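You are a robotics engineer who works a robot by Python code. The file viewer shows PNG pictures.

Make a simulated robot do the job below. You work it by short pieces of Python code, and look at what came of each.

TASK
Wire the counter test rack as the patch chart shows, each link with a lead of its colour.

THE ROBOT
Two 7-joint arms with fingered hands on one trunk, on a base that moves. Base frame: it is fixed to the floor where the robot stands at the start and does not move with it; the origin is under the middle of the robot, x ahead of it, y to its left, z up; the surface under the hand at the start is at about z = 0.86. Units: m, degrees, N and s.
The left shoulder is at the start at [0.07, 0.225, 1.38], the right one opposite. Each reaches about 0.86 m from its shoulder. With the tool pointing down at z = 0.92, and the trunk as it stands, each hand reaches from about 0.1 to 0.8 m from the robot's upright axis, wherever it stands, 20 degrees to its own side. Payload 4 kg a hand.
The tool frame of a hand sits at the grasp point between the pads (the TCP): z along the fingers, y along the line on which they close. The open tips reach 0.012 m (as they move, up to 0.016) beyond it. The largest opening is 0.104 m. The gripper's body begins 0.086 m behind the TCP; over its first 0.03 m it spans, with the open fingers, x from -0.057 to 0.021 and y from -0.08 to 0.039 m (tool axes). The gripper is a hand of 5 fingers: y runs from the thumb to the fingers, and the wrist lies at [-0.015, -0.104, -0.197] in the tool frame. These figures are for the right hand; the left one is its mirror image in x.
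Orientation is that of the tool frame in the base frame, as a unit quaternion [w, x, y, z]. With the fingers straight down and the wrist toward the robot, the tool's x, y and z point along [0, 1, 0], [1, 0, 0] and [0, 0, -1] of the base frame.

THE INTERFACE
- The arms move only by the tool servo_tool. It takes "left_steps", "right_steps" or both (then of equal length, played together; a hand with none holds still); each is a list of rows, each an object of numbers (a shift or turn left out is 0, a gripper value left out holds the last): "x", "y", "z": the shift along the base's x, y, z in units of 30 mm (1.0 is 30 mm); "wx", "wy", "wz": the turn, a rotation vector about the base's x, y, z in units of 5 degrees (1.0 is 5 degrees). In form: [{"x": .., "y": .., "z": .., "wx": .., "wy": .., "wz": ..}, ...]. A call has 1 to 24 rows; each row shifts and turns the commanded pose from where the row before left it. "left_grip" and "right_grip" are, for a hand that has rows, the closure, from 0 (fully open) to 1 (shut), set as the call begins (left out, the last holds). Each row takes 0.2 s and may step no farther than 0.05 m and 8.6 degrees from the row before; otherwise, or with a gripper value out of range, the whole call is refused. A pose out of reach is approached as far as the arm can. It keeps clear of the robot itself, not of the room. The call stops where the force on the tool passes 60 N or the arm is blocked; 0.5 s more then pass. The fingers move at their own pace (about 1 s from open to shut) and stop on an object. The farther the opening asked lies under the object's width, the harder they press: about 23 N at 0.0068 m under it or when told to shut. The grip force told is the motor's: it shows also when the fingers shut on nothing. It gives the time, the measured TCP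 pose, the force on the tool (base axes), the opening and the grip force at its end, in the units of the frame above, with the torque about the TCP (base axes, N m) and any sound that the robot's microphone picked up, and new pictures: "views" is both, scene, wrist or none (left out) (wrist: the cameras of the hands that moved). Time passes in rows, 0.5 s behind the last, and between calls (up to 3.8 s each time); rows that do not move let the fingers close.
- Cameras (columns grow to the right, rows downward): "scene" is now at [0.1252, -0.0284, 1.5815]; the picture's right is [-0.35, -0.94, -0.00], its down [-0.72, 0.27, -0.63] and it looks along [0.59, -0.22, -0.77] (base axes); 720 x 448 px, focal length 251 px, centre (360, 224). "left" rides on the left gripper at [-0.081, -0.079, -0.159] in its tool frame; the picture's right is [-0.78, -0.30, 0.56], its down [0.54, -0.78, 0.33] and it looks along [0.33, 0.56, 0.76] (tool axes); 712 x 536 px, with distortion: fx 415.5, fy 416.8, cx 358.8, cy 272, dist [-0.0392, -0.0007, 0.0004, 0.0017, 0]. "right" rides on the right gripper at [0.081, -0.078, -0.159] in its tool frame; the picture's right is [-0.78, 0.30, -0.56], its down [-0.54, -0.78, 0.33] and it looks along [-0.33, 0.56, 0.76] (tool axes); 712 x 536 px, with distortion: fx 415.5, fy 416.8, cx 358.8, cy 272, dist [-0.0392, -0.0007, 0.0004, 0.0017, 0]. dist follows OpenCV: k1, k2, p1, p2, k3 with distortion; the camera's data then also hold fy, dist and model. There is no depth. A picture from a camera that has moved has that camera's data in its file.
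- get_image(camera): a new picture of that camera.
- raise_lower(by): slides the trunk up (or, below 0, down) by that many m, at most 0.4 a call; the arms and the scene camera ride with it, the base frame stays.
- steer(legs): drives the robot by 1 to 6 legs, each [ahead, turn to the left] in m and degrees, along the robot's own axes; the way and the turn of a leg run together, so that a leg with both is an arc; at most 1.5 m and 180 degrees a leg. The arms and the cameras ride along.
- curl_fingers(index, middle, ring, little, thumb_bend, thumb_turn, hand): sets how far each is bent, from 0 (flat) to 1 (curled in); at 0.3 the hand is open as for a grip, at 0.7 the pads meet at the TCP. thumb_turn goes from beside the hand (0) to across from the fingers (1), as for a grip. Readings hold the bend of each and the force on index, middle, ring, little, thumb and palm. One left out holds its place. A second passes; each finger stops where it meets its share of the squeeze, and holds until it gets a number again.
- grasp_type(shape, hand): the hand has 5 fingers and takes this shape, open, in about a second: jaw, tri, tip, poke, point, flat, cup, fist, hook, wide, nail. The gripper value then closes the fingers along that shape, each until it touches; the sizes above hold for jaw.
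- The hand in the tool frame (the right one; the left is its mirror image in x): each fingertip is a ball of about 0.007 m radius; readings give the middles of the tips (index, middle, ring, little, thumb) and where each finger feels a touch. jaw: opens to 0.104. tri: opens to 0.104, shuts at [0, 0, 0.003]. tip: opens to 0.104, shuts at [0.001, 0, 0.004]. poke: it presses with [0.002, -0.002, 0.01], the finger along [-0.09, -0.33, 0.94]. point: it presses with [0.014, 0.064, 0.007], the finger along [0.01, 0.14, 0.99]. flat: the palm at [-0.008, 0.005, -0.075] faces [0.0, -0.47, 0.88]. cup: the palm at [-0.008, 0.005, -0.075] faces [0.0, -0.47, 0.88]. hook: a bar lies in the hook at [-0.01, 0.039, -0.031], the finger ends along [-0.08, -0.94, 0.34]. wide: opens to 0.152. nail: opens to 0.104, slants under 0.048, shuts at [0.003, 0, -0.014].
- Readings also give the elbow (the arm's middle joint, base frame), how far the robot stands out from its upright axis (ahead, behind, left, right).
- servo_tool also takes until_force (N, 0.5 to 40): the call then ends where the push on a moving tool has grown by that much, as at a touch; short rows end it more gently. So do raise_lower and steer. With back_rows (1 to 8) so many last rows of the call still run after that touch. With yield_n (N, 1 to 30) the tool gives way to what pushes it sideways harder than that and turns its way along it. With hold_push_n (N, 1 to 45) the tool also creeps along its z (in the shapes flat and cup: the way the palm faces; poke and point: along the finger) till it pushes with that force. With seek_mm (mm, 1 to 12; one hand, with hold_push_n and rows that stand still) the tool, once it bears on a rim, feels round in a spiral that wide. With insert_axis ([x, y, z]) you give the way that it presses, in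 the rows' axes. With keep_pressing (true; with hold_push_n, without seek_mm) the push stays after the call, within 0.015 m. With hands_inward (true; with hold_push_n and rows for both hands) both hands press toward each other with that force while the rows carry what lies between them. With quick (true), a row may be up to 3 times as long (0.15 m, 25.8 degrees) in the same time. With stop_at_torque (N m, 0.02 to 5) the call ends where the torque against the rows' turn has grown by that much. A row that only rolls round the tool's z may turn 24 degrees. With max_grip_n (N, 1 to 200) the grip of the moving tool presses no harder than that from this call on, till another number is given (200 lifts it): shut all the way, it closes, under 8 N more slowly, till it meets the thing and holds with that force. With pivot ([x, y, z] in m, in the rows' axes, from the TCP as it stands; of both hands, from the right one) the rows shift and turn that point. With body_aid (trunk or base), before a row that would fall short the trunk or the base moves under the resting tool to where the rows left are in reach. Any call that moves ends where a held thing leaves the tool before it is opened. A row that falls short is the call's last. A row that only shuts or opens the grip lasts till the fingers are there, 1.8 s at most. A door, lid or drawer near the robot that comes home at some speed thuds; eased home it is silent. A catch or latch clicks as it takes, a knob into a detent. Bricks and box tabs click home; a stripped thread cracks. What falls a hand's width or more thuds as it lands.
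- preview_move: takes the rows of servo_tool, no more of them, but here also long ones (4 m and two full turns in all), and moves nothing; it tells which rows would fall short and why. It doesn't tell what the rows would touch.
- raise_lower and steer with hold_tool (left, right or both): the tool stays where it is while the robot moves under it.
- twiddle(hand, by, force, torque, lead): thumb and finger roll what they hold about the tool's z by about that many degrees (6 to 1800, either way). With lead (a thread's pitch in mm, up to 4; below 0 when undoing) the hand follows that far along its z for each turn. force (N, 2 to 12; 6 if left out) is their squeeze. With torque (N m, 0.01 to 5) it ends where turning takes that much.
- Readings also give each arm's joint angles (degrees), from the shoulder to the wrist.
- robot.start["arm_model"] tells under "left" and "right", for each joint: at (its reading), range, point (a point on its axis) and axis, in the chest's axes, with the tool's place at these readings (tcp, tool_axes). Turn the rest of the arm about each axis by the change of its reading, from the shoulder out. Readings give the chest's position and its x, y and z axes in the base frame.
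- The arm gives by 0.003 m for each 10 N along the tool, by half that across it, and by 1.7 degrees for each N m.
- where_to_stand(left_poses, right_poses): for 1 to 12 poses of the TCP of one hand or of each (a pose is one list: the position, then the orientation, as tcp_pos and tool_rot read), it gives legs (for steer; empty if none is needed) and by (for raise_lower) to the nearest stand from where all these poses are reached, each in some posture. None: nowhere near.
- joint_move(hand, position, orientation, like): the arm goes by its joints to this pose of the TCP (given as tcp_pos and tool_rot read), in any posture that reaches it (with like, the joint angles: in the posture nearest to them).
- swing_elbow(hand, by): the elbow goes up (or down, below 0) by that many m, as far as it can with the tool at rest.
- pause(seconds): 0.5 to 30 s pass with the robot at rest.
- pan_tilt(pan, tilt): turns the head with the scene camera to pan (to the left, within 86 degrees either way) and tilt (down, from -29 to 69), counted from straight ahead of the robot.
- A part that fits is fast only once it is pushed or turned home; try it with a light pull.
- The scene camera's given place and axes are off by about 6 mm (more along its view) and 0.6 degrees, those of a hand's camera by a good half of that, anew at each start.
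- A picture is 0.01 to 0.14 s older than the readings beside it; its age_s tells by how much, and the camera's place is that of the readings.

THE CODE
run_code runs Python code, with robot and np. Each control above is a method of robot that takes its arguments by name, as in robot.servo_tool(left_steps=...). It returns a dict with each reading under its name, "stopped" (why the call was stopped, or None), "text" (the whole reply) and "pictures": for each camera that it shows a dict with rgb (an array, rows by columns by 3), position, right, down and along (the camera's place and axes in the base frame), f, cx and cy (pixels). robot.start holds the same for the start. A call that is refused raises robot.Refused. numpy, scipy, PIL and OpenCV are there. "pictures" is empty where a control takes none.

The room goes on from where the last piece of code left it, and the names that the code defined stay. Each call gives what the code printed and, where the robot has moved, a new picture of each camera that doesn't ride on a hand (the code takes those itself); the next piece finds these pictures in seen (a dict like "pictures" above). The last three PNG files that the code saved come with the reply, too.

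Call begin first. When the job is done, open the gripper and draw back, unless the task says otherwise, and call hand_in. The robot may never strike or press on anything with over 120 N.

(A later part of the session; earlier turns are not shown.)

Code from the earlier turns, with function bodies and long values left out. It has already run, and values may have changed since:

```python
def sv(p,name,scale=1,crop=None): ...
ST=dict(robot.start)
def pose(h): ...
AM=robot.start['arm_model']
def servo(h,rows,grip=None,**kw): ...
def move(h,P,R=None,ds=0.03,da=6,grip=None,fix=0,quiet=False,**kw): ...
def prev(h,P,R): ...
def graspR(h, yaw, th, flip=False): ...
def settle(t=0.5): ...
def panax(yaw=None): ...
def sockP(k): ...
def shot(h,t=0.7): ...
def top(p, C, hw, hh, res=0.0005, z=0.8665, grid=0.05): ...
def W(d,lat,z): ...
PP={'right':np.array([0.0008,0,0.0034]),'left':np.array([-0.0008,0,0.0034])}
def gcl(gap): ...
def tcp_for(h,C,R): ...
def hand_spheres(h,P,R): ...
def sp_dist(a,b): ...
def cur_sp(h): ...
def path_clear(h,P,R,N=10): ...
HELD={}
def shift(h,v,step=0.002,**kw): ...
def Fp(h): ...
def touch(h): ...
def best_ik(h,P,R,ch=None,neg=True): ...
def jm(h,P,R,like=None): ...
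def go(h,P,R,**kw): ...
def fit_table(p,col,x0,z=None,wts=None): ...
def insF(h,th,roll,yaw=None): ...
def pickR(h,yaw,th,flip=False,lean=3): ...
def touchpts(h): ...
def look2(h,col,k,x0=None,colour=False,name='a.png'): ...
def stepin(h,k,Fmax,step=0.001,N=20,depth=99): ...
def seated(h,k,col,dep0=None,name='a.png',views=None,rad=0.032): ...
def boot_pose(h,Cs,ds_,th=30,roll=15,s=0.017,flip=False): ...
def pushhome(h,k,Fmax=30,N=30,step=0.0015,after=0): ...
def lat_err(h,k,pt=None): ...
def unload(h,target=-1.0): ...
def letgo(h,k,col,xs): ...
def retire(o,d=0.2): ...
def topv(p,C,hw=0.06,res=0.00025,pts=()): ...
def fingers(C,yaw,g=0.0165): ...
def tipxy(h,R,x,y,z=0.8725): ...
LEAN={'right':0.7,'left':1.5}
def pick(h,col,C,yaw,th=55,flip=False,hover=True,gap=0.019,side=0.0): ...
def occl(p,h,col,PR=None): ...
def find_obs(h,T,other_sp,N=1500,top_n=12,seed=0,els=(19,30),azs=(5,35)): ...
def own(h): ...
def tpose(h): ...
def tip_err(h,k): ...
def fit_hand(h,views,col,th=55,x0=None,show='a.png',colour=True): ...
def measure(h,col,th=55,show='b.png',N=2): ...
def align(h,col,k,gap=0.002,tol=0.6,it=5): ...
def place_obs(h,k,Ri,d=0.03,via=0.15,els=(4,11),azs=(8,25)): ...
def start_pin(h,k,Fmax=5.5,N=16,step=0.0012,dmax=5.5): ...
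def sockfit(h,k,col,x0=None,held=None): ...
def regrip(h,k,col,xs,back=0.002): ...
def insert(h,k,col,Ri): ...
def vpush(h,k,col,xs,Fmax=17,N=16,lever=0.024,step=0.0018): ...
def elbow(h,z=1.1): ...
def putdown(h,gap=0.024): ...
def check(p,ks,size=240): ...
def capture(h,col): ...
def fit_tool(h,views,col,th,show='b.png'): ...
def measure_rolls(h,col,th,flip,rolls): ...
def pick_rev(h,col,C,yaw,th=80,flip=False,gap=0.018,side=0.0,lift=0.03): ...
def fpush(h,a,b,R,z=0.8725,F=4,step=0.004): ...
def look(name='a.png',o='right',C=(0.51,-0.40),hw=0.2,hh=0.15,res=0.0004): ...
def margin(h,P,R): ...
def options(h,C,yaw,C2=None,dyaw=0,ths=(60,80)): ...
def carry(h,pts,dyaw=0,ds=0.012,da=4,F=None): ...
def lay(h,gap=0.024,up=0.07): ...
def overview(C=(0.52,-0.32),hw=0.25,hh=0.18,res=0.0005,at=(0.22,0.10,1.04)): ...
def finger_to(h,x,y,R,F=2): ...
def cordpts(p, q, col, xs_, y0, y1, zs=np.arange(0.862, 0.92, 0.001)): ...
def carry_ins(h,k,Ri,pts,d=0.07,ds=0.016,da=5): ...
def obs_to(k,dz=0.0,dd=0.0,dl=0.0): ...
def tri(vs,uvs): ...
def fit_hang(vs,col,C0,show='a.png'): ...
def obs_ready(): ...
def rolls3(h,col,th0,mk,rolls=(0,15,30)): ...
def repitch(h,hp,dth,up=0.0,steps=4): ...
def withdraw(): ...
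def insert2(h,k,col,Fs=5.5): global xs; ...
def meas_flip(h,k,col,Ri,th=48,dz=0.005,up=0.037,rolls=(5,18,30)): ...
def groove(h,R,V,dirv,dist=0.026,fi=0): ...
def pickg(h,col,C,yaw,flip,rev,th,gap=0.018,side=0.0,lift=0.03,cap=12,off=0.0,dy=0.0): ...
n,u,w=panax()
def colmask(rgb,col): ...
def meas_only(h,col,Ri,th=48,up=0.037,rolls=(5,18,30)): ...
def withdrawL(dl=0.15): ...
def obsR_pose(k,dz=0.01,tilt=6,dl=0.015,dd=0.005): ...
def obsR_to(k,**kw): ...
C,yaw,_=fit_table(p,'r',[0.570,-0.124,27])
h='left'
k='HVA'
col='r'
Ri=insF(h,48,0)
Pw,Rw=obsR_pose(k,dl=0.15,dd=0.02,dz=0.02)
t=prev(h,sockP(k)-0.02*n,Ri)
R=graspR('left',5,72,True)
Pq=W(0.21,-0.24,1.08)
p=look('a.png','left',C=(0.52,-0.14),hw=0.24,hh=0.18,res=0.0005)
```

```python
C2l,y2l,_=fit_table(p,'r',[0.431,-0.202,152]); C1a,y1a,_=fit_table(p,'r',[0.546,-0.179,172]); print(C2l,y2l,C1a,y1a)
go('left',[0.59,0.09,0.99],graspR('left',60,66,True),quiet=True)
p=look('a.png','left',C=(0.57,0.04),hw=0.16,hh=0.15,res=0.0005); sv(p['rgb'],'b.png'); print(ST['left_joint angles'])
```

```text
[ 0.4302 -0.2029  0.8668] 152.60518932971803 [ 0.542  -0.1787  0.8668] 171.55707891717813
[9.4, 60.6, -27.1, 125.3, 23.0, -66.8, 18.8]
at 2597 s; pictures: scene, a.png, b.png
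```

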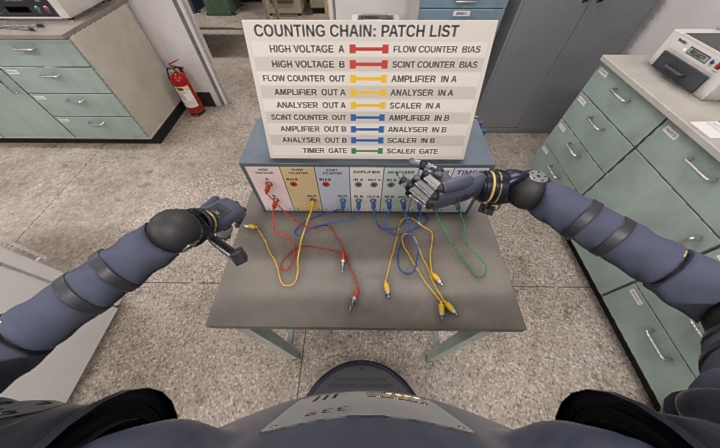

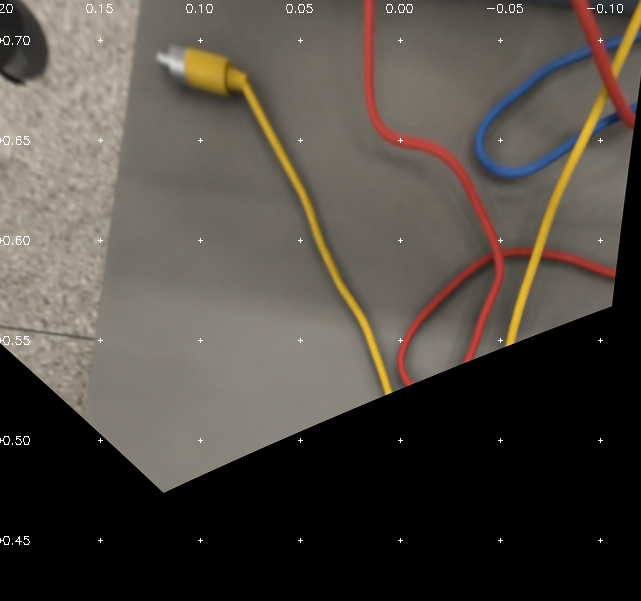

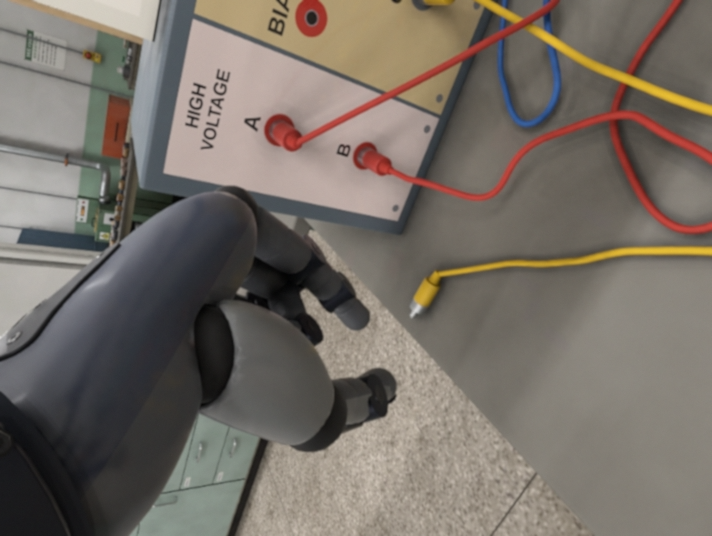

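```python
go('left',W(0.22,-0.30,1.06),graspR('left',5,72,True),quiet=True); print(ST['left_joint angles'])
print('R2l ccw'); 
for hh in ('left','right'): options(hh,C2l,y2l,np.array([0.49,-0.24]),165)
print('R2l cw'); 
for hh in ('left','right'): options(hh,C2l,y2l,np.array([0.45,-0.17]),-95)
print('R1a ccw')
for hh in ('left','right'): options(hh,C1a,y1a,np.array([0.48,-0.14]),145)
print('R1a cw')
for hh in ('left','right'): options(hh,C1a,y1a,np.array([0.47,-0.08]),-100)
```

```text
[21.7, 73.2, -30.5, 133.4, 77.5, -54.9, -35.1]
R2l ccw
left (False, 0, 60, 26, 25, np.float64(0.026), np.float64(0.026), 'ok')
left (False, 0, 80, 36, 11, np.float64(0.043), np.float64(0.043), 'ok')
left (False, 180, 60, 13, 14, np.float64(0.026), np.float64(0.001), 'jm')
left (False, 180, 80, 3, 33, np.float64(0.043), np.float64(0.043), 'jm')
left (True, 0, 60, 3, 44, np.float64(0.047), np.float64(0.047), 'jm')
left (True, 0, 80, 3, 43, np.float64(0.051), np.float64(0.051), 'ok')
left (True, 180, 60, 27, 3, np.float64(0.047), np.float64(0.047), 'ok')
left (True, 180, 80, 35, 3, np.float64(0.051), np.float64(0.051), 'ok')
right (False, 0, 60, 49, 3, np.float64(0.026), np.float64(0.026), 'ok')
right (False, 0, 80, 37, 3, np.float64(0.043), np.float64(0.043), 'ok')
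right (False, 180, 60, 3, 50, np.float64(0.026), np.float64(0.026), 'ok')
right (False, 180, 80, 3, 41, np.float64(0.043), np.float64(0.043), 'ok')
right (True, 0, 80, 3, 33, np.float64(0.051), np.float64(0.051), 'ok')
right (True, 180, 60, 26, 3, np.float64(0.047), np.float64(-0.007), 'ok')
R2l cw
left (False, 0, 60, 26, 3, np.float64(0.026), np.float64(0.026), 'ok')
left (False, 0, 80, 36, 3, np.float64(0.043), np.float64(0.043), 'ok')
left (False, 180, 60, 13, 31, np.float64(0.026), np.float64(0.026), 'jm')
left (False, 180, 80, 3, 24, np.float64(0.043), np.float64(0.043), 'jm')
left (True, 0, 60, 3, 30, np.float64(0.047), np.float64(0.047), 'jm')
left (True, 0, 80, 3, 24, np.float64(0.051), np.float64(0.051), 'ok')
left (True, 180, 60, 27, 8, np.float64(0.047), np.float64(0.047), 'ok')
left (True, 180, 80, 35, 10, np.float64(0.051), np.float64(0.051), 'ok')
right (False, 0, 60, 49, 32, np.float64(0.026), np.float64(0.026), 'ok')
right (False, 0, 80, 37, 20, np.float64(0.043), np.float64(0.043), 'ok')
right (False, 180, 60, 3, 5, np.float64(0.026), np.float64(0.026), 'ok')
right (False, 180, 80, 3, 19, np.float64(0.043), np.float64(0.043), 'ok')
right (True, 0, 80, 3, 34, np.float64(0.051), np.float64(0.051), 'ok')
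right (True, 180, 60, 26, 3, np.float64(0.047), np.float64(0.047), 'ok')
right (True, 180, 80, 28, 10, np.float64(0.051), np.float64(0.051), 'ok')
R1a ccw
left (False, 0, 60, 28, 27, np.float64(-0.007), np.float64(0.026), 'ok')
left (False, 0, 80, 51, 20, np.float64(0.043), np.float64(0.043), 'ok')
left (False, 180, 60, 13, 11, np.float64(0.026), np.float64(0.024), 'ok')
left (False, 180, 80, 3, 25, np.float64(0.043), np.float64(0.043), 'jm')
left (True, 0, 60, 3, 37, np.float64(-0.029), np.float64(0.047), 'jm')
left (True, 0, 80, 3, 39, np.float64(0.016), np.float64(0.051), 'jm')
left (True, 180, 60, 37, 3, np.float64(0.047), np.float64(0.047), 'ok')
left (True, 180, 80, 48, 3, np.float64(0.051), np.float64(0.051), 'ok')
right (False, 180, 60, 8, 41, np.float64(0.026), np.float64(0.026), 'jm')
right (True, 0, 80, 3, 39, np.float64(0.015), np.float64(0.051), 'ok')
right (True, 180, 60, 44, 3, np.float64(0.047), np.float64(0.017), 'ok')
R1a cw
left (False, 0, 60, 28, 3, np.float64(-0.007), np.float64(0.026), 'ok')
left (False, 0, 80, 51, 4, np.float64(0.043), np.float64(0.043), 'ok')
left (False, 180, 60, 13, 27, np.float64(0.026), np.float64(0.026), 'ok')
left (False, 180, 80, 3, 20, np.float64(0.043), np.float64(0.043), 'jm')
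left (True, 0, 60, 3, 26, np.float64(-0.029), np.float64(0.047), 'jm')
left (True, 0, 80, 3, 20, np.float64(0.016), np.float64(0.051), 'jm')
left (True, 180, 60, 37, 11, np.float64(0.047), np.float64(0.047), 'ok')
left (True, 180, 80, 48, 11, np.float64(0.051), np.float64(0.051), 'ok')
right (False, 0, 60, 26, 30, np.float64(-0.005), np.float64(0.026), 'ok')
right (False, 0, 80, 36, 21, np.float64(0.043), np.float64(0.043), 'ok')
right (True, 0, 80, 3, 16, np.float64(0.015), np.float64(0.051), 'ok')
right (True, 180, 80, 44, 9, np.float64(0.051), np.float64(0.051), 'ok')
at 2599 s; pictures: scene
```

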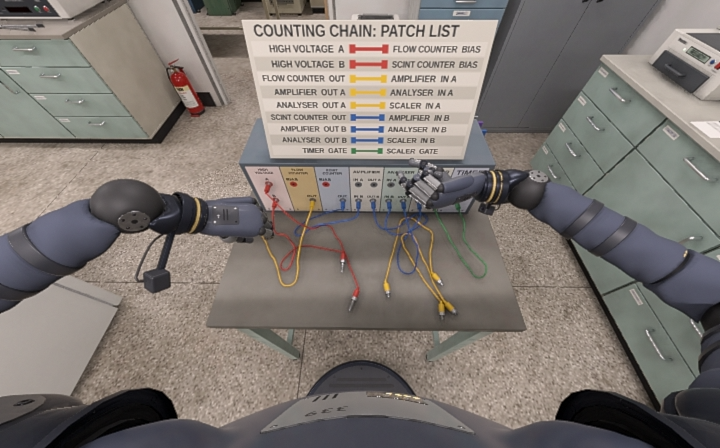

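```python
h='left'
Rn=graspR(h,y2l,70,False); Pq=np.array([0.45,-0.17,1.02]); print(path_clear(h,Pq,Rn)); go(h,Pq,Rn,quiet=True); print(ST['left_joint angles'],best_ik(h,Pq,Rn))
```

```text
(np.float64(0.099), np.float64(0.088))
[46.8, 26.5, -54.6, 99.4, 94.1, -94.7, -40.5] (np.float64(18.58271237063593), array([ 45.6978,  25.8762, -52.6991,  99.5429,  92.9898, -96.4173, -40.2613]))
at 2602 s; pictures: scene
```

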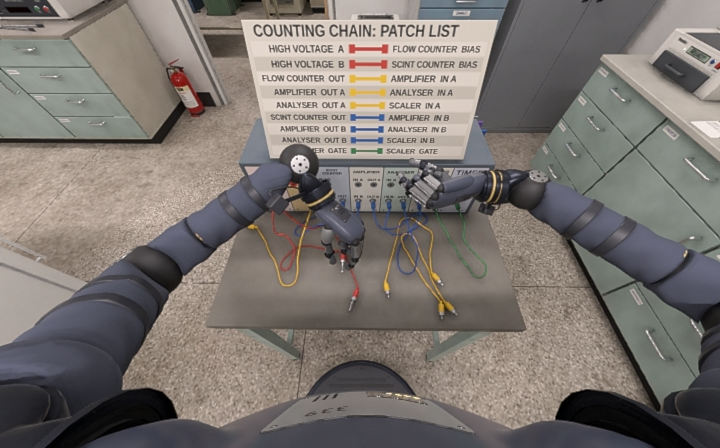

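```python
pickg(h,'r',C2l,y2l,False,0,66,gap=0.018,lift=0.024,off=0.001)
try:
    carry(h,[[0.445,-0.225,0.891],[0.47,-0.24,0.891],[0.495,-0.245,0.884]],dyaw=160,da=5)
except RuntimeError as e: print(e)
print(ST['left_joint angles'])
lay(h); p=shot(h); sv(top(p,(0.51,-0.2),0.15,0.12,0.0004,0.865,0.05),'a.png')
```

```text
clear (np.float64(0.05), np.float64(0.086))
plug [ 0.4287 -0.2024  0.8668] 152.80885887203885
STOP: stopped in row 6 (left hand): the force on the tool changed by as much as was asked; the commanded pose now lies on the row's line, as far along as the tool got
down: off [-2.3 -0.2  3.5] [0.04, -0.07, 1.11]  [[0.0052, 0.0165, 0.0119], -, -, -, -]
press [0.29, -0.46, 11.22] [ 0.4281 -0.2051  0.872 ]  [[0.004, 0.0127, 0.0098], -, -, -, [0.0036, -0.0142, 0.0096]]
closed 0.016 5.2  [[0.0026, 0.0099, 0.0067], -, -, -, [0.0028, -0.0119, 0.0095]]
left P [ 0.4304 -0.2029  0.8905] gap 0.0125 grip 5.2 F [0.05, -0.07, 0.1] T [-0.03, 0.01, -0.03] ff [4.0, 0.1, 0.0, 0.0, 4.0, 0.1] tips [-0.0012, 0.0118, 0.0041] [-0.0002, -0.0122, 0.0031] ['left_touch: [[-0.0008, 0.0069, 0.0039], -, -, -, [-0.0005, -0.0054, 0.0045]]']
carried [ 0.494 -0.245  0.887] [-0.1, -0.3, 0.1]  [[0.0002, 0.0071, 0.0042], -, -, -, [0.0002, -0.0059, 0.0034]]
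[1.3, -1.7, -50.0, 104.1, -39.5, -89.7, 102.8]
at 2634 s; pictures: scene, c.png, a.png
```

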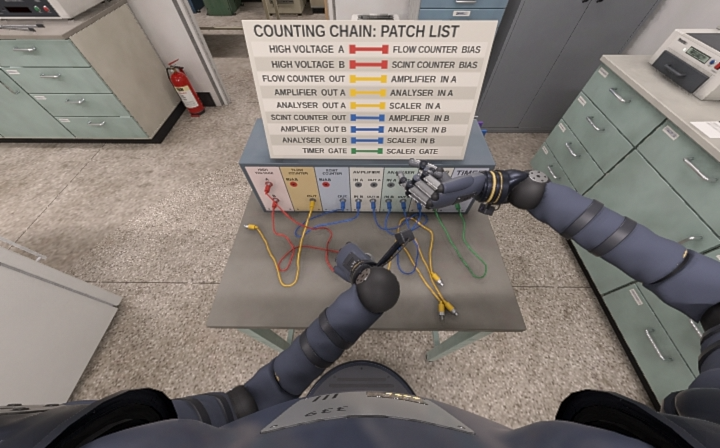

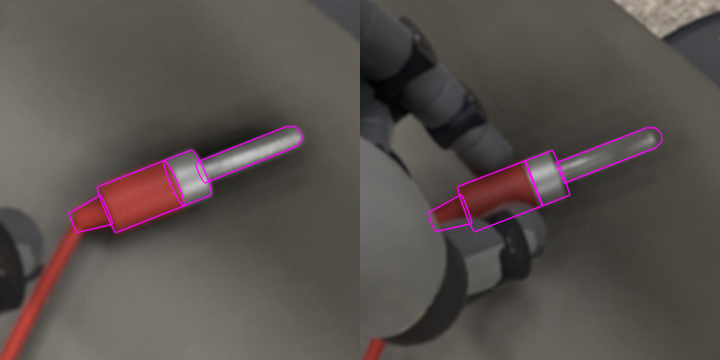

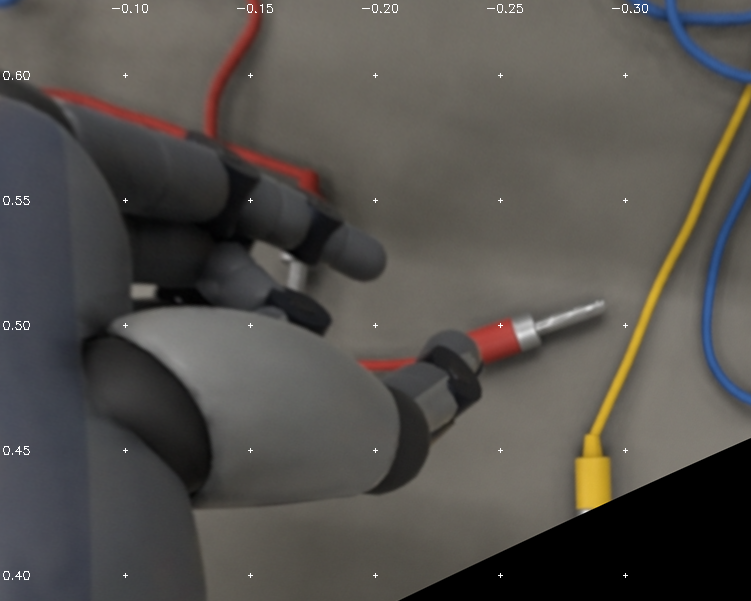

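```python
P,R=pose(h); go(h,[0.48,-0.17,1.02],graspR(h,-130,72,False),quiet=True); print(ST['left_joint angles'])
go(h,[0.49,-0.13,1.03],graspR(h,0,72,True),quiet=True); print(ST['left_joint angles'])
p=look('a.png','left',C=(0.54,-0.16),hw=0.17,hh=0.13,res=0.0004); sv(p['rgb'],'b.png')
```

```text
[23.3, 36.5, -39.2, 129.0, 46.2, -74.9, 31.5]
[33.7, 48.2, -48.9, 132.7, 55.6, -67.1, -21.5]
at 2640 s; pictures: scene, a.png, b.png
```

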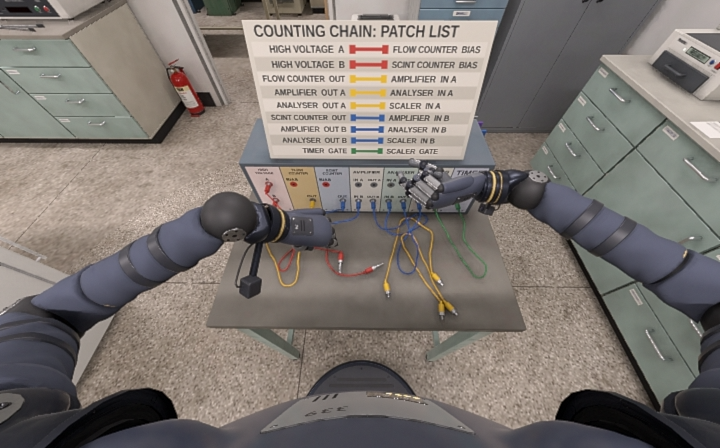

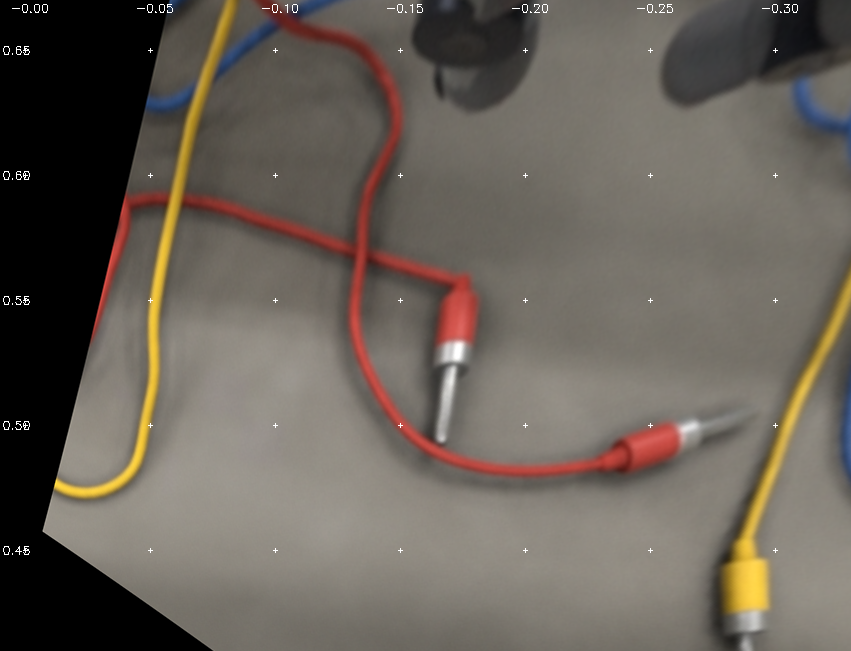

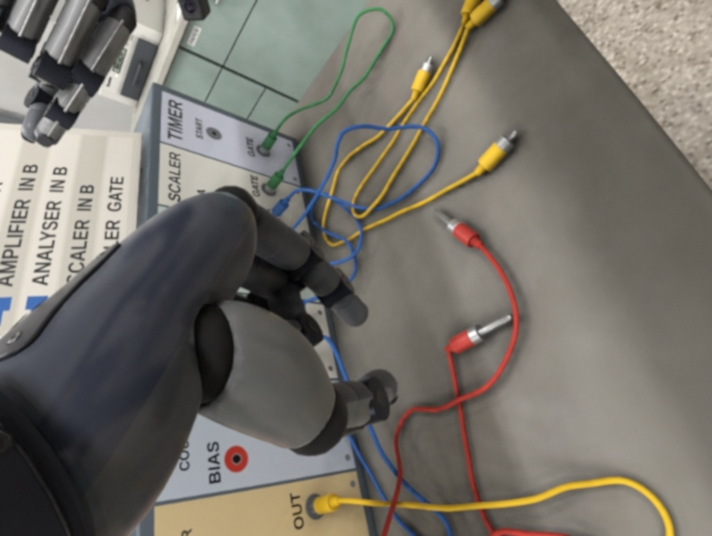

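```python
C2l,y2l,_=fit_table(p,'r',[0.492,-0.249,-72]); C1a,y1a,_=fit_table(p,'r',[0.543,-0.173,171]); print(C2l,y2l,C1a,y1a)
Rn=graspR(h,y1a,80,False); Pq=np.array([0.52,-0.17,0.99]); print(path_clear(h,Pq,Rn)); go(h,Pq,Rn,quiet=True); print(ST['left_joint angles'])
pickg(h,'r',C1a,y1a,False,0,78,gap=0.018,lift=0.024,off=0.001)
try:
    carry(h,[[0.535,-0.19,0.891],[0.545,-0.205,0.891],[0.555,-0.215,0.884]],dyaw=140,da=5)
except RuntimeError as e: print(e)
print(ST['left_joint angles'])
lay(h); go(h,[0.48,-0.17,1.02],graspR(h,-130,72,False),quiet=True); go(h,[0.49,-0.15,1.03],graspR(h,0,72,True),quiet=True); print(ST['left_joint angles'])
p=look('a.png','left',C=(0.54,-0.18),hw=0.17,hh=0.13,res=0.0004)
```

```text
[ 0.4895 -0.2448  0.8668] -71.95767830526695 [ 0.54   -0.1718  0.8668] 172.27934835111387
(np.float64(0.092), np.float64(0.119))
[44.4, 32.3, -52.6, 98.9, 84.2, -79.1, -37.0]
clear (np.float64(0.029), np.float64(0.119))
plug [ 0.5394 -0.1714  0.8668] 172.76219039544713
STOP: stopped in row 7 (left hand): the force on the tool changed by as much as was asked; the commanded pose now lies on the row's line, as far along as the tool got
down: off [-1.9 -0.5  3.3] [-0.86, 0.43, 2.34]  [[0.0047, 0.0167, 0.0106], -, -, -, -]
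press [-0.24, 0.11, 10.84] [ 0.5387 -0.1726  0.8704]  [[0.004, 0.0122, 0.0086], -, -, -, [0.0032, -0.0131, 0.0104]]
closed 0.016 4.8  [[0.0027, 0.0114, 0.0081], -, -, -, [0.0007, -0.0087, 0.0051]]
left P [ 0.538 -0.171  0.889] gap 0.0125 grip 11.8 F [-0.36, -0.33, 0.08] T [-0.01, -0.02, 0.01] ff [9.9, 0.1, 0.1, 0.0, 10.1, 0.0] tips [-0.0016, 0.0113, 0.0032] [-0.0012, -0.011, 0.002] ['left_touch: [[-0.0009, 0.0071, 0.0036], -, -, -, [-0.0011, -0.0064, 0.0036]]']
carried [ 0.553 -0.215  0.886] [-0.6, 0.1, 0.6]  [[-0.0012, 0.0079, 0.0037], -, -, -, [-0.0004, -0.007, 0.0037]]
[14.0, -1.7, -45.4, 95.8, -27.9, -98.0, 93.5]
[34.6, 43.6, -50.5, 131.8, 52.3, -69.8, -20.1]
at 2678 s; pictures: scene, c.png, a.png
```

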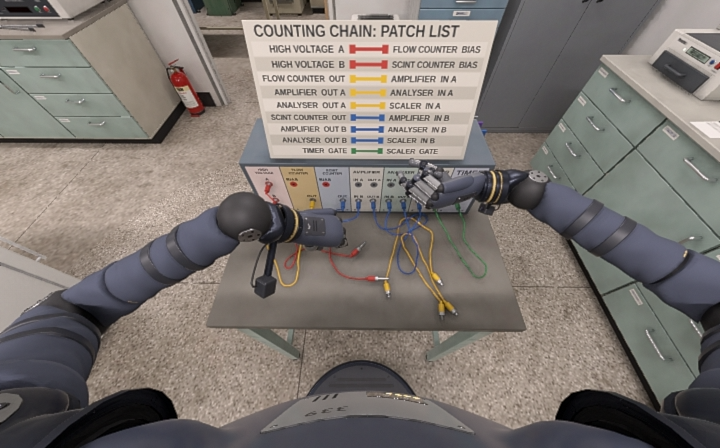

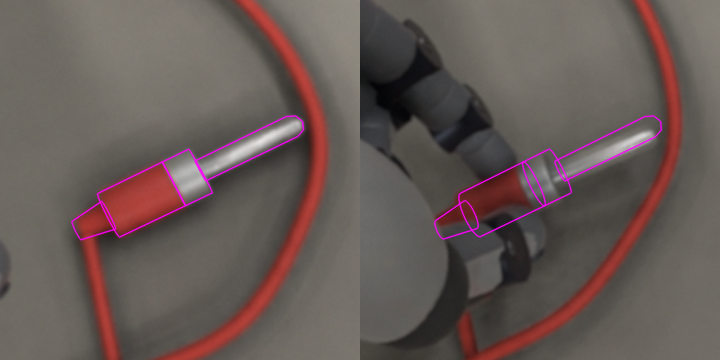

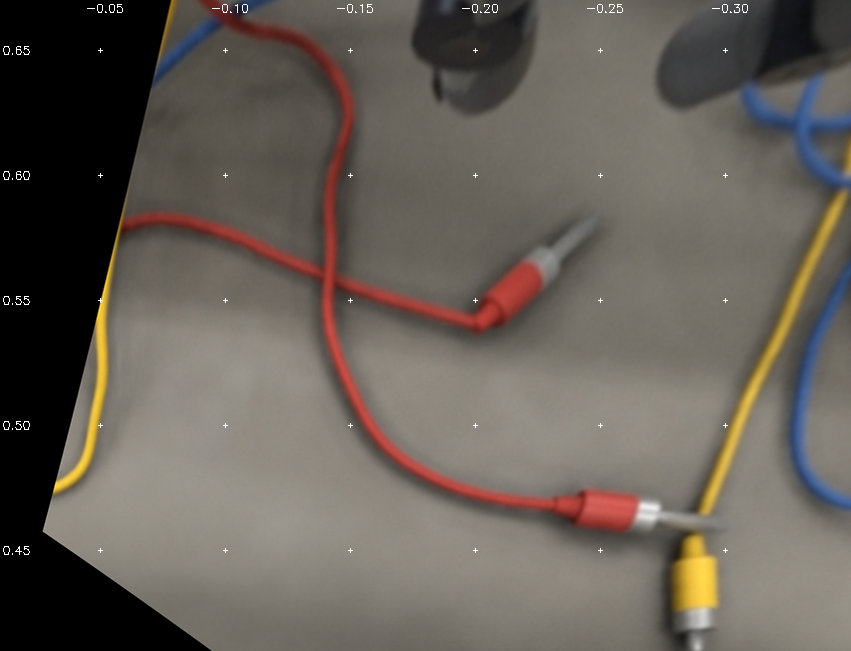

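```python
C2l,y2l,_=fit_table(p,'r',[0.466,-0.254,-96]); C1a,y1a,_=fit_table(p,'r',[0.554,-0.216,-48]); print(C2l,y2l,C1a,y1a)
for dy in (0,6,12):
    for th in (48,55):
        R=pickR(h,y2l+dy,th,True,LEAN[h]); P=tcp_for(h,C2l,R); print(dy,th,best_ik(h,P,R),prev(h,P,R).split('\n')[0][:80],sp_dist(hand_spheres(h,P+[0,0,0.06],R),cur_sp('right')))
```

```text
[ 0.4654 -0.2493  0.8668] -96.53541967061769 [ 0.5507 -0.2128  0.8668] -48.02724968277633
0 48 (np.float64(19.073896949042847), array([  38.5235,   18.6172,  -62.2835,   75.1833,   94.9844,  -85.441 , -152.9261])) every row is in reach 0.12553941455122983
0 55 (np.float64(26.545888217809306), array([  41.4969,   17.4486,  -65.8059,   75.9224,   92.572 ,  -86.0965, -145.4541])) every row is in reach 0.1047147162993492
6 48 (np.float64(23.74773414453543), array([  36.5787,   21.0118,  -61.6741,   79.2122,   94.6466,  -80.4439, -148.2523])) every row is in reach 0.129391669470078
6 55 (np.float64(31.5130894528005), array([  38.5324,   19.0912,  -63.0028,   79.5433,   90.4843,  -83.0621, -140.4869])) every row is in reach 0.11362224232406101
12 48 (np.float64(28.557303565177364), array([  33.782 ,   22.8107,  -59.8221,   83.1144,   92.7863,  -76.2028, -143.4427])) every row is in reach 0.13082655868303086
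12 55 (np.float64(36.52656785388328), array([  37.7581,   21.628 ,  -64.0188,   83.0933,   90.7893,  -77.4031, -135.4734])) every row is in reach 0.11762430741237032
at 2678 s; pictures: scene
```

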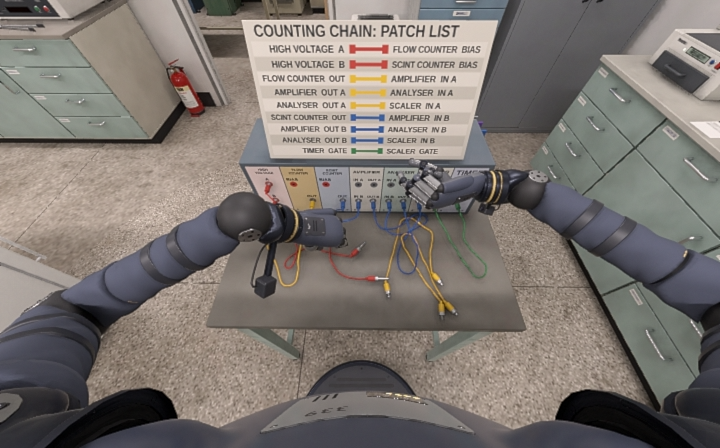

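```python
k='FB'; col='r'; Ri=insF(h,48,0)
go(h,[0.47,-0.21,0.97],pickR(h,-60,55,True,LEAN[h]),quiet=True); print(ST['left_joint angles'])
if ST['left_joint angles'][5]>-30:
    P,R=pose(h); go(h,P+[0,0,0.06],R,quiet=True); jm(h,P+[0,0,0.06],R,like=[35,35,-58,105,85,-60,-105])
pickg(h,col,C2l,y2l,True,0,50,gap=0.018,lift=0.04,off=0.001)
print(ST['left_joint angles'])
carry_ins(h,k,Ri,[[0.47,-0.19,0.93],[0.49,-0.10,0.965],[0.55,-0.045,0.99]],d=0.10)
obsR_to(k)
vs=meas_only(h,col,Ri,up=0.015)
```

```text
[39.1, 38.6, -61.1, 111.6, 87.7, -62.9, -101.5]
clear (np.float64(0.05), np.float64(0.121))
plug [ 0.466  -0.2507  0.8668] -101.5274030671308
STOP: stopped in row 5 (left hand): the force on the tool changed by as much as was asked; the commanded pose now lies on the row's line, as far along as the tool got
down: off [0.8 1.3 2.1] [-0.08, 0.13, 0.91]  [[-0.0025, 0.0171, 0.0119], -, -, -, -]
press [-0.41, 1.65, 11.07] [ 0.4663 -0.2477  0.8718]  [[-0.0034, 0.0183, 0.0127], -, -, -, -]
closed 0.0046 4.4  [[-0.0019, 0.0134, 0.0112], -, -, -, [-0.0001, -0.0062, 0.004]]
left P [ 0.4673 -0.2494  0.9056] gap 0.0042 grip 5.8 F [0.08, -0.02, -0.23] T [-0.01, 0.0, -0.01] ff [6.5, 0.0, 0.0, 0.0, 6.5, 0.0] tips [-0.001, 0.0112, 0.0052] [-0.0002, -0.0127, 0.0035] ['left_touch: [[-0.001, 0.0065, 0.005], -, -, -, [-0.0011, -0.0074, 0.0036]]']
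[45.9, 19.3, -68.1, 78.0, 99.8, -87.4, -150.0]
carried [ 0.622 -0.046  1.004] [0.7, -0.5, 0.4]  [[-0.0014, 0.0061, 0.0041], -, -, -, [-0.0009, -0.0071, 0.0036]] [27.0, 58.5, -43.6, 114.3, 67.9, -37.6, -66.2]
obs clear (np.float64(0.1), np.float64(0.135))
obs q [48.3, 29.8, -67.7, 92.4, -37.9, 27.7, -12.9]
held: C [-3.7  0.8  4.7] e 2.6 theta -56.4 side 1.5 tip [36.3  2.  31.2]
 [[-0.0014, 0.0069, 0.0053], -, -, -, [0.0001, -0.0075, 0.004]]
at 2715 s; pictures: scene, c.png, b.png
```

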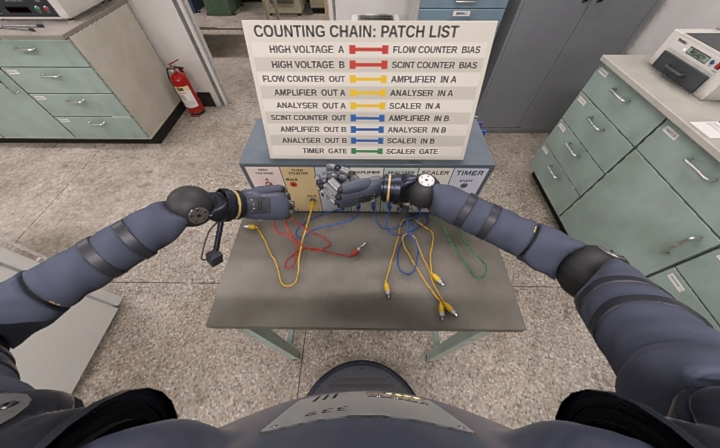

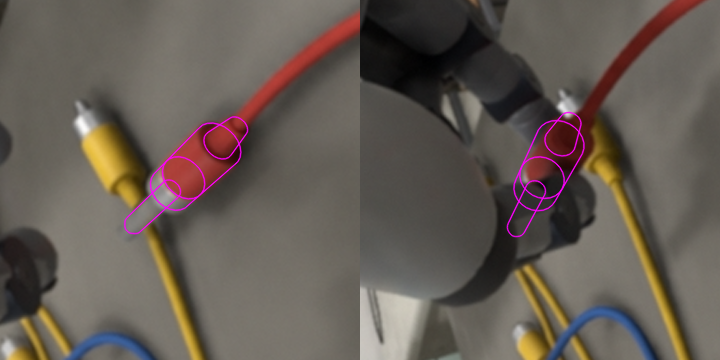

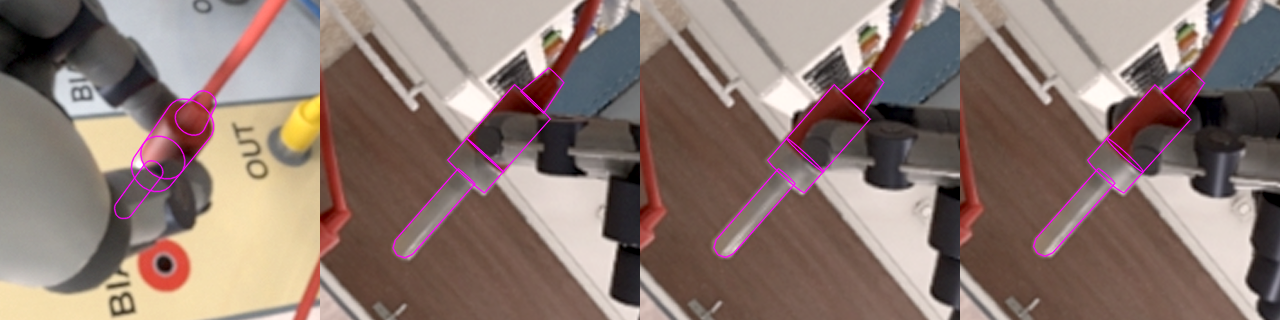

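```python
def regrip(h,k,col,xs,back=0.002):
    n,u,w=panax(); unload(h); servo(h,[{}]*4,grip=gcl(0.019))
    P,R=pose(h); shift(h,-R[:,2]*0.014,0.005)
    th=np.degrees(np.arcsin(-R[2,2]))
    if th>51.5:
        P,R=pose(h); move(h,P,insF(h,49,0),da=3,quiet=True); print('flattened from %.0f'%th)
    settle()
    xs,Cs,ds_,im=sockfit(h,k,col,xs); print('free: gap %.1f right %.1f up %.1f'%(xs[0]*1e3,xs[1],xs[2])); sv(im,'c.png')
    if np.hypot(xs[1],xs[2])>20: raise RuntimeError('plug hangs')
    pt=PP[h]+[0,-0.001,0]; T=Cs-back*ds_
    for i in range(5):
        P,R=tpose(h); e=T-(P+R@pt)
        if np.linalg.norm(e)<0.0008: break
        shift(h,e*(1.0 if i==0 else 0.8),0.004); settle(0.5); own(h)
    P,R=tpose(h); hp=R.T@(T-P); hp[1]=pt[1]
    servo(h,[{}]*4,grip=1.0,max_grip_n=7); servo(h,[{}]*4,grip=1.0,max_grip_n=200); print('regripped',Fp(h),ST[h+'_finger_force'],touch(h))
    tp=touchpts(h)
    if tp is None: raise RuntimeError('lost in regrip')
    hp[1]=(tp[0][1]+tp[1][1])/2; HELD[h]['hp']=hp
    return xs
insert(h,k,col,Ri)
```

```text
aligned after 3 [-1.9  0.3  0.4] [0.3 0.2]
start: -0.9:0.6 3.0:-0.0 3.2:0.0 6.2:-0.5 7.9:0.4 9.2:1.3 10.9:1.9 12.3:3.6 13.9:5.3 14.3:6.0 [ 1.2 -0. ]  [[-0.0033, 0.0066, 0.0052], -, -, -, [-0.003, -0.008, 0.0041]]
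flattened from 56
free: gap 16.6 right 0.5 up 1.7
regripped [ 1.3 -0.1  0.3] 22.6  [[0.0005, 0.0064, 0.0026], -, -, -, [0.0002, -0.0084, 0.0026]]
push: 16.9(0.4,0.2)-1.3N 17.0(-0.6,-0.9)2.8N 14.9(-0.7,-0.4)3.0N 12.3(-0.2,0.6)2.9N 11.5(0.7,0.4)4.6N 5.9(-0.0,0.6)6.3N 9.0(2.1,0.6)7.4N 9.1(-2.2,-0.0)9.2N 9.0(0.1,-0.2)11.3N 6.0(-1.0,-0.7)9.7N 5.5(-1.1,-0.6)8.9N 6.0(1.5,6.4)9.1N 2.4(0.1,-0.9)9.4N heard: snap 0.8(1.1,0.1)9.7N -0.5(0.9,0.7)10.8N 1.2(-0.2,-2.0)12.5N 5.4(0.2,-2.0)14.5N
FB final gap 3.1 right -1.0 up -1.9
at 2771 s; pictures: scene, a.png, c.png, b.png
```

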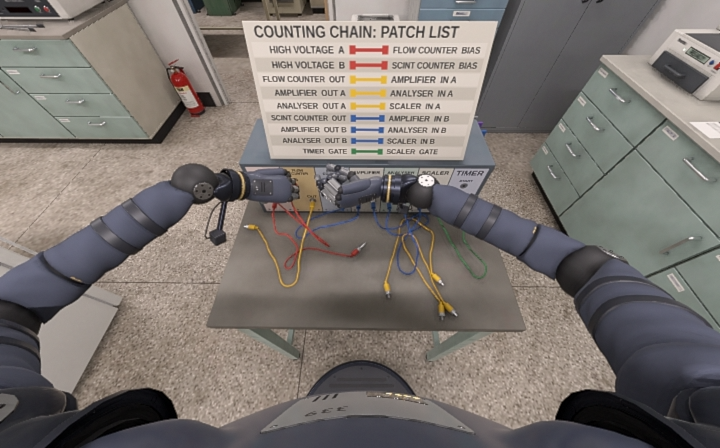

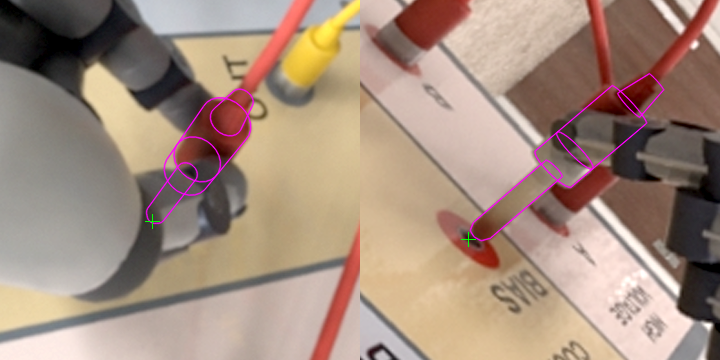

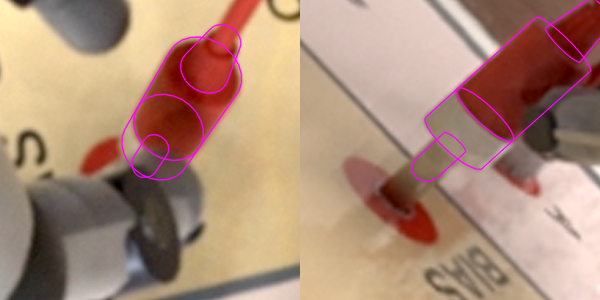

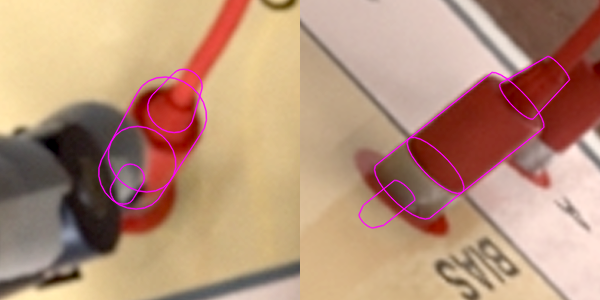

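```python
P,R=pose('left'); go('left',P-0.05*n+[0,0,0.03]-0.02*u,R,quiet=True)
Pw,Rw=obsR_pose('FB',dz=0.075,tilt=20,dl=0.0,dd=-0.01); print(path_clear('right',Pw,Rw)); go('right',Pw,Rw,quiet=True)
q_=shot('right'); sv(check(q_,['HVB','HVA','FB','FO'],300),'c.png')
retire('right',0.2)
go('left',[0.50,-0.15,1.03],graspR('left',0,72,True),quiet=True); print(ST['left_joint angles'])
p=look('a.png','left',C=(0.57,-0.16),hw=0.17,hh=0.13,res=0.0004); sv(p['rgb'],'b.png')
```

```text
(np.float64(0.055), np.float64(0.036))
[36.9, 44.0, -52.1, 129.6, 53.7, -67.9, -20.8]
at 2779 s; pictures: scene, c.png, a.png, b.png
```

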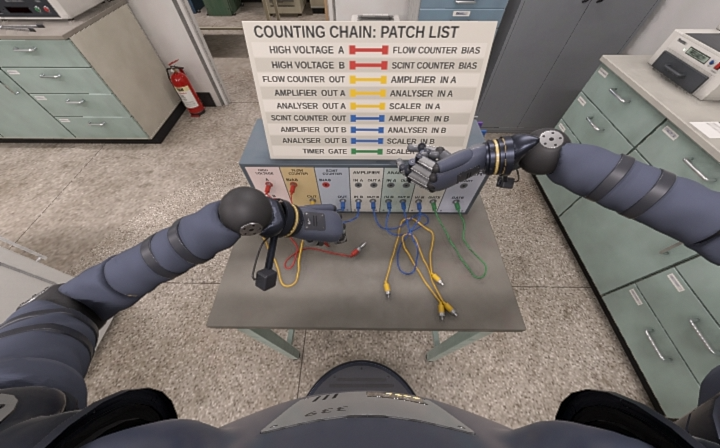

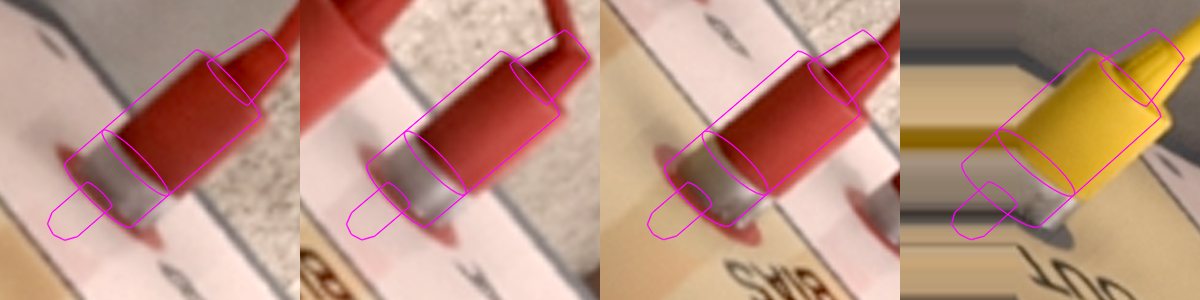

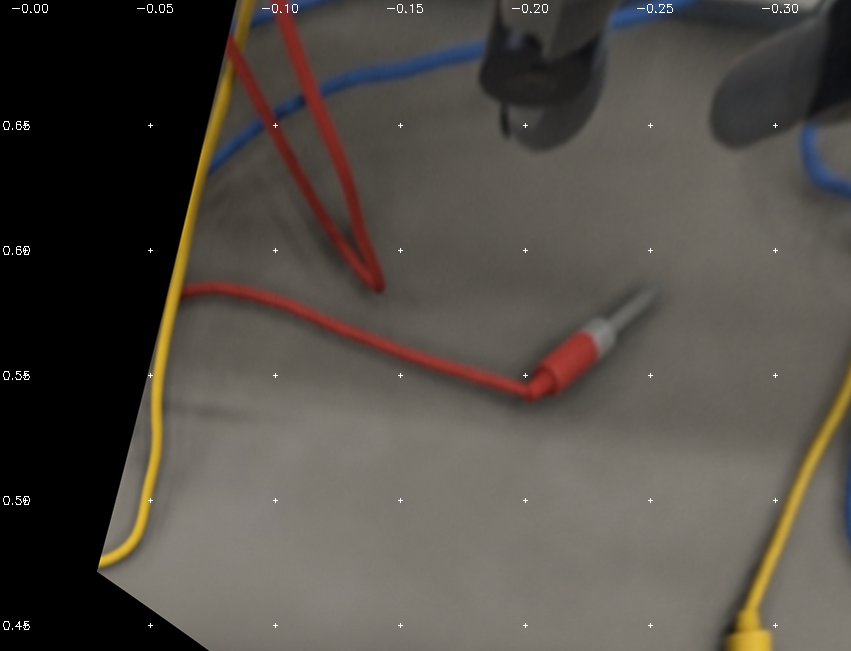

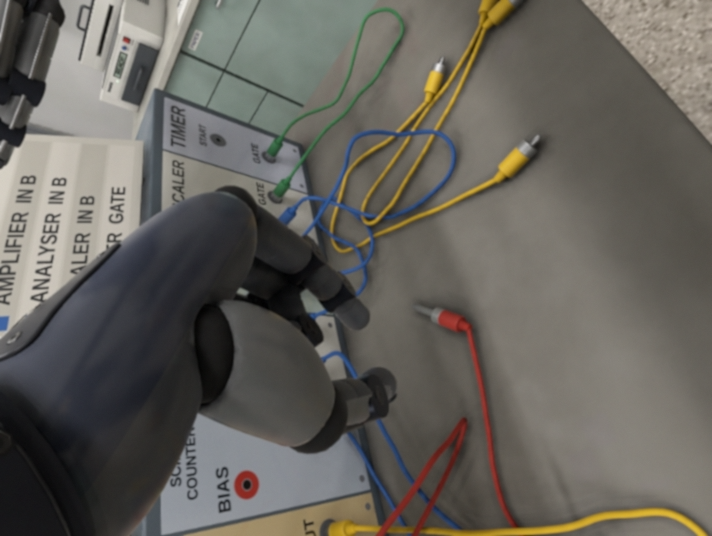

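```python
k='SB'; col='r'; Ri=insF(h,48,0)
C1a,y1a,_=fit_table(p,'r',[0.554,-0.216,-48]); print(C1a,y1a)
pickg(h,col,C1a,y1a,True,0,49,gap=0.018,lift=0.04,off=0.0)
print(ST['left_joint angles'])
carry_ins(h,k,Ri,[[0.545,-0.195,0.94],[0.57,-0.155,0.985]],d=0.10)
obsR_to(k,dz=0.02,tilt=8)
vs=meas_only(h,col,Ri,up=0.03)
```

```text
[ 0.553  -0.2147  0.8668] -50.64387908781484
clear (np.float64(0.05), np.float64(0.128))
plug [ 0.5531 -0.2128  0.8668] -51.218405640498794
STOP: stopped in row 8 (left hand): the force on the tool changed by as much as was asked; the commanded pose now lies on the row's line, as far along as the tool got
down: off [-2.   0.6  2. ] [0.49, 0.46, 2.12]  [[-0.0033, 0.0177, 0.0116], -, -, -, -]
press [-0.58, 1.34, 10.38] [ 0.5495 -0.2111  0.8715]  [[-0.003, 0.0173, 0.0116], -, -, -, -]
closed 0.0108 4.6  [[-0.0027, 0.012, 0.0113], -, -, -, [-0.0023, -0.0071, 0.004]]
left P [ 0.5522 -0.2106  0.907 ] gap 0.0085 grip 5.4 F [-0.03, -0.33, -0.18] T [0.02, 0.02, 0.01] ff [5.9, 0.1, 0.0, 0.0, 5.7, 0.0] tips [-0.0008, 0.0101, 0.0041] [-0.0009, -0.014, 0.0031] ['left_touch: [[-0.0013, 0.0052, 0.0048], -, -, -, [-0.0021, -0.0076, 0.0047]]']
[36.1, 34.4, -60.4, 92.9, 91.1, -52.8, -117.3]
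carried [ 0.61  -0.137  1.007] [-0.8, 0.7, -0.5]  [[-0.0013, 0.0056, 0.0047], -, -, -, [-0.0016, -0.0079, 0.0039]] [28.9, 43.4, -45.8, 116.6, 47.9, -48.2, -52.2]
obs clear (np.float64(0.094), np.float64(0.134))
obs q [50.3, 43.6, -69.6, 96.8, -26.4, 34.1, -20.0]
held: C [-1.7 -1.7  6.4] e 2.8 theta -47.5 side -3.0 tip [33.7 -4.2 38.8]
 [[-0.0017, 0.0067, 0.0046], -, -, -, [-0.0015, -0.0081, 0.0033]]
at 2810 s; pictures: scene, c.png, b.png
```

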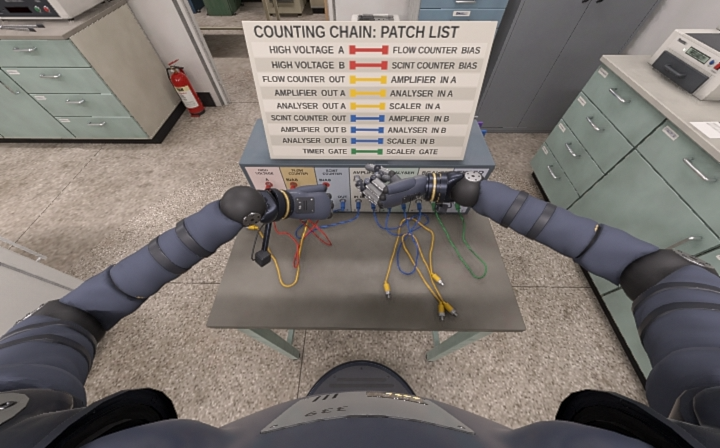

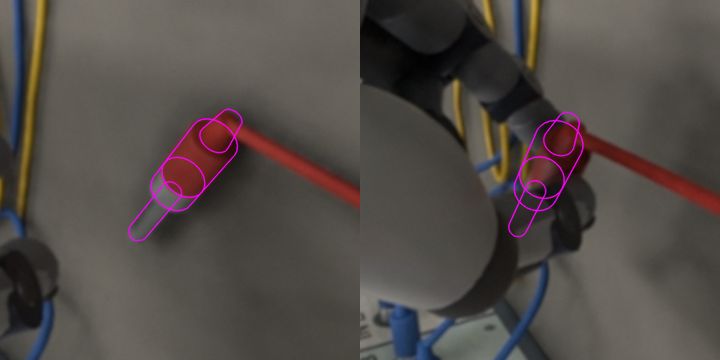

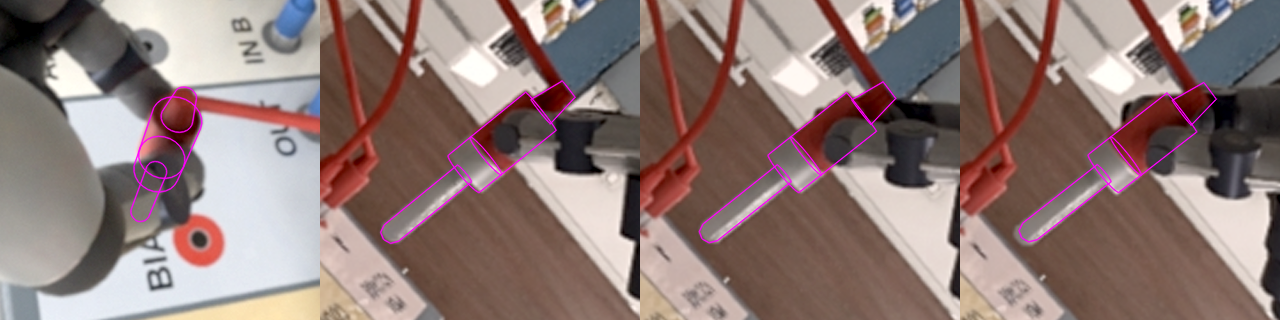

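```python
insert(h,k,col,Ri)
```

```text
aligned after 2 [-1.3 -0.6  0.1] [0.3 0.3]
start: 0.9:-0.0 2.7:0.4 4.7:0.5 6.2:0.3 8.6:0.7 9.6:2.6 10.0:5.3 10.3:7.6 [-0.  -0.5]  [[-0.0024, 0.0062, 0.0051], -, -, -, [-0.0023, -0.0075, 0.0042]]
free: gap 20.4 right -0.8 up 1.9
regripped [ 0.  -0.4 -0. ] 23.0  [[-0.0011, 0.0059, 0.0032], -, -, -, [-0.0001, -0.0081, 0.0028]]
push: 20.8(-1.5,1.5)-0.0N 19.6(-0.3,-0.3)2.4N 18.2(0.8,-0.8)3.9N 16.2(0.5,0.9)3.4N 14.8(-0.0,0.6)3.0N 12.6(0.3,-1.3)3.0N 12.3(-0.6,-0.3)5.0N 12.2(-0.5,0.3)6.6N 12.0(-0.8,1.2)8.3N 11.7(0.5,1.0)10.1N 11.2(-0.3,0.1)11.7N 7.0(1.4,0.0)9.0N 10.1(1.6,-0.4)9.0N 7.7(1.3,1.3)9.3N heard: snap 1.5(-0.8,0.7)9.1N 1.2(-0.5,0.1)9.6N 0.9(1.1,-1.4)12.9N 1.8(-0.1,1.5)14.8N
SB final gap 0.5 right -0.9 up -1.2
at 2862 s; pictures: scene, a.png, c.png, b.png
```

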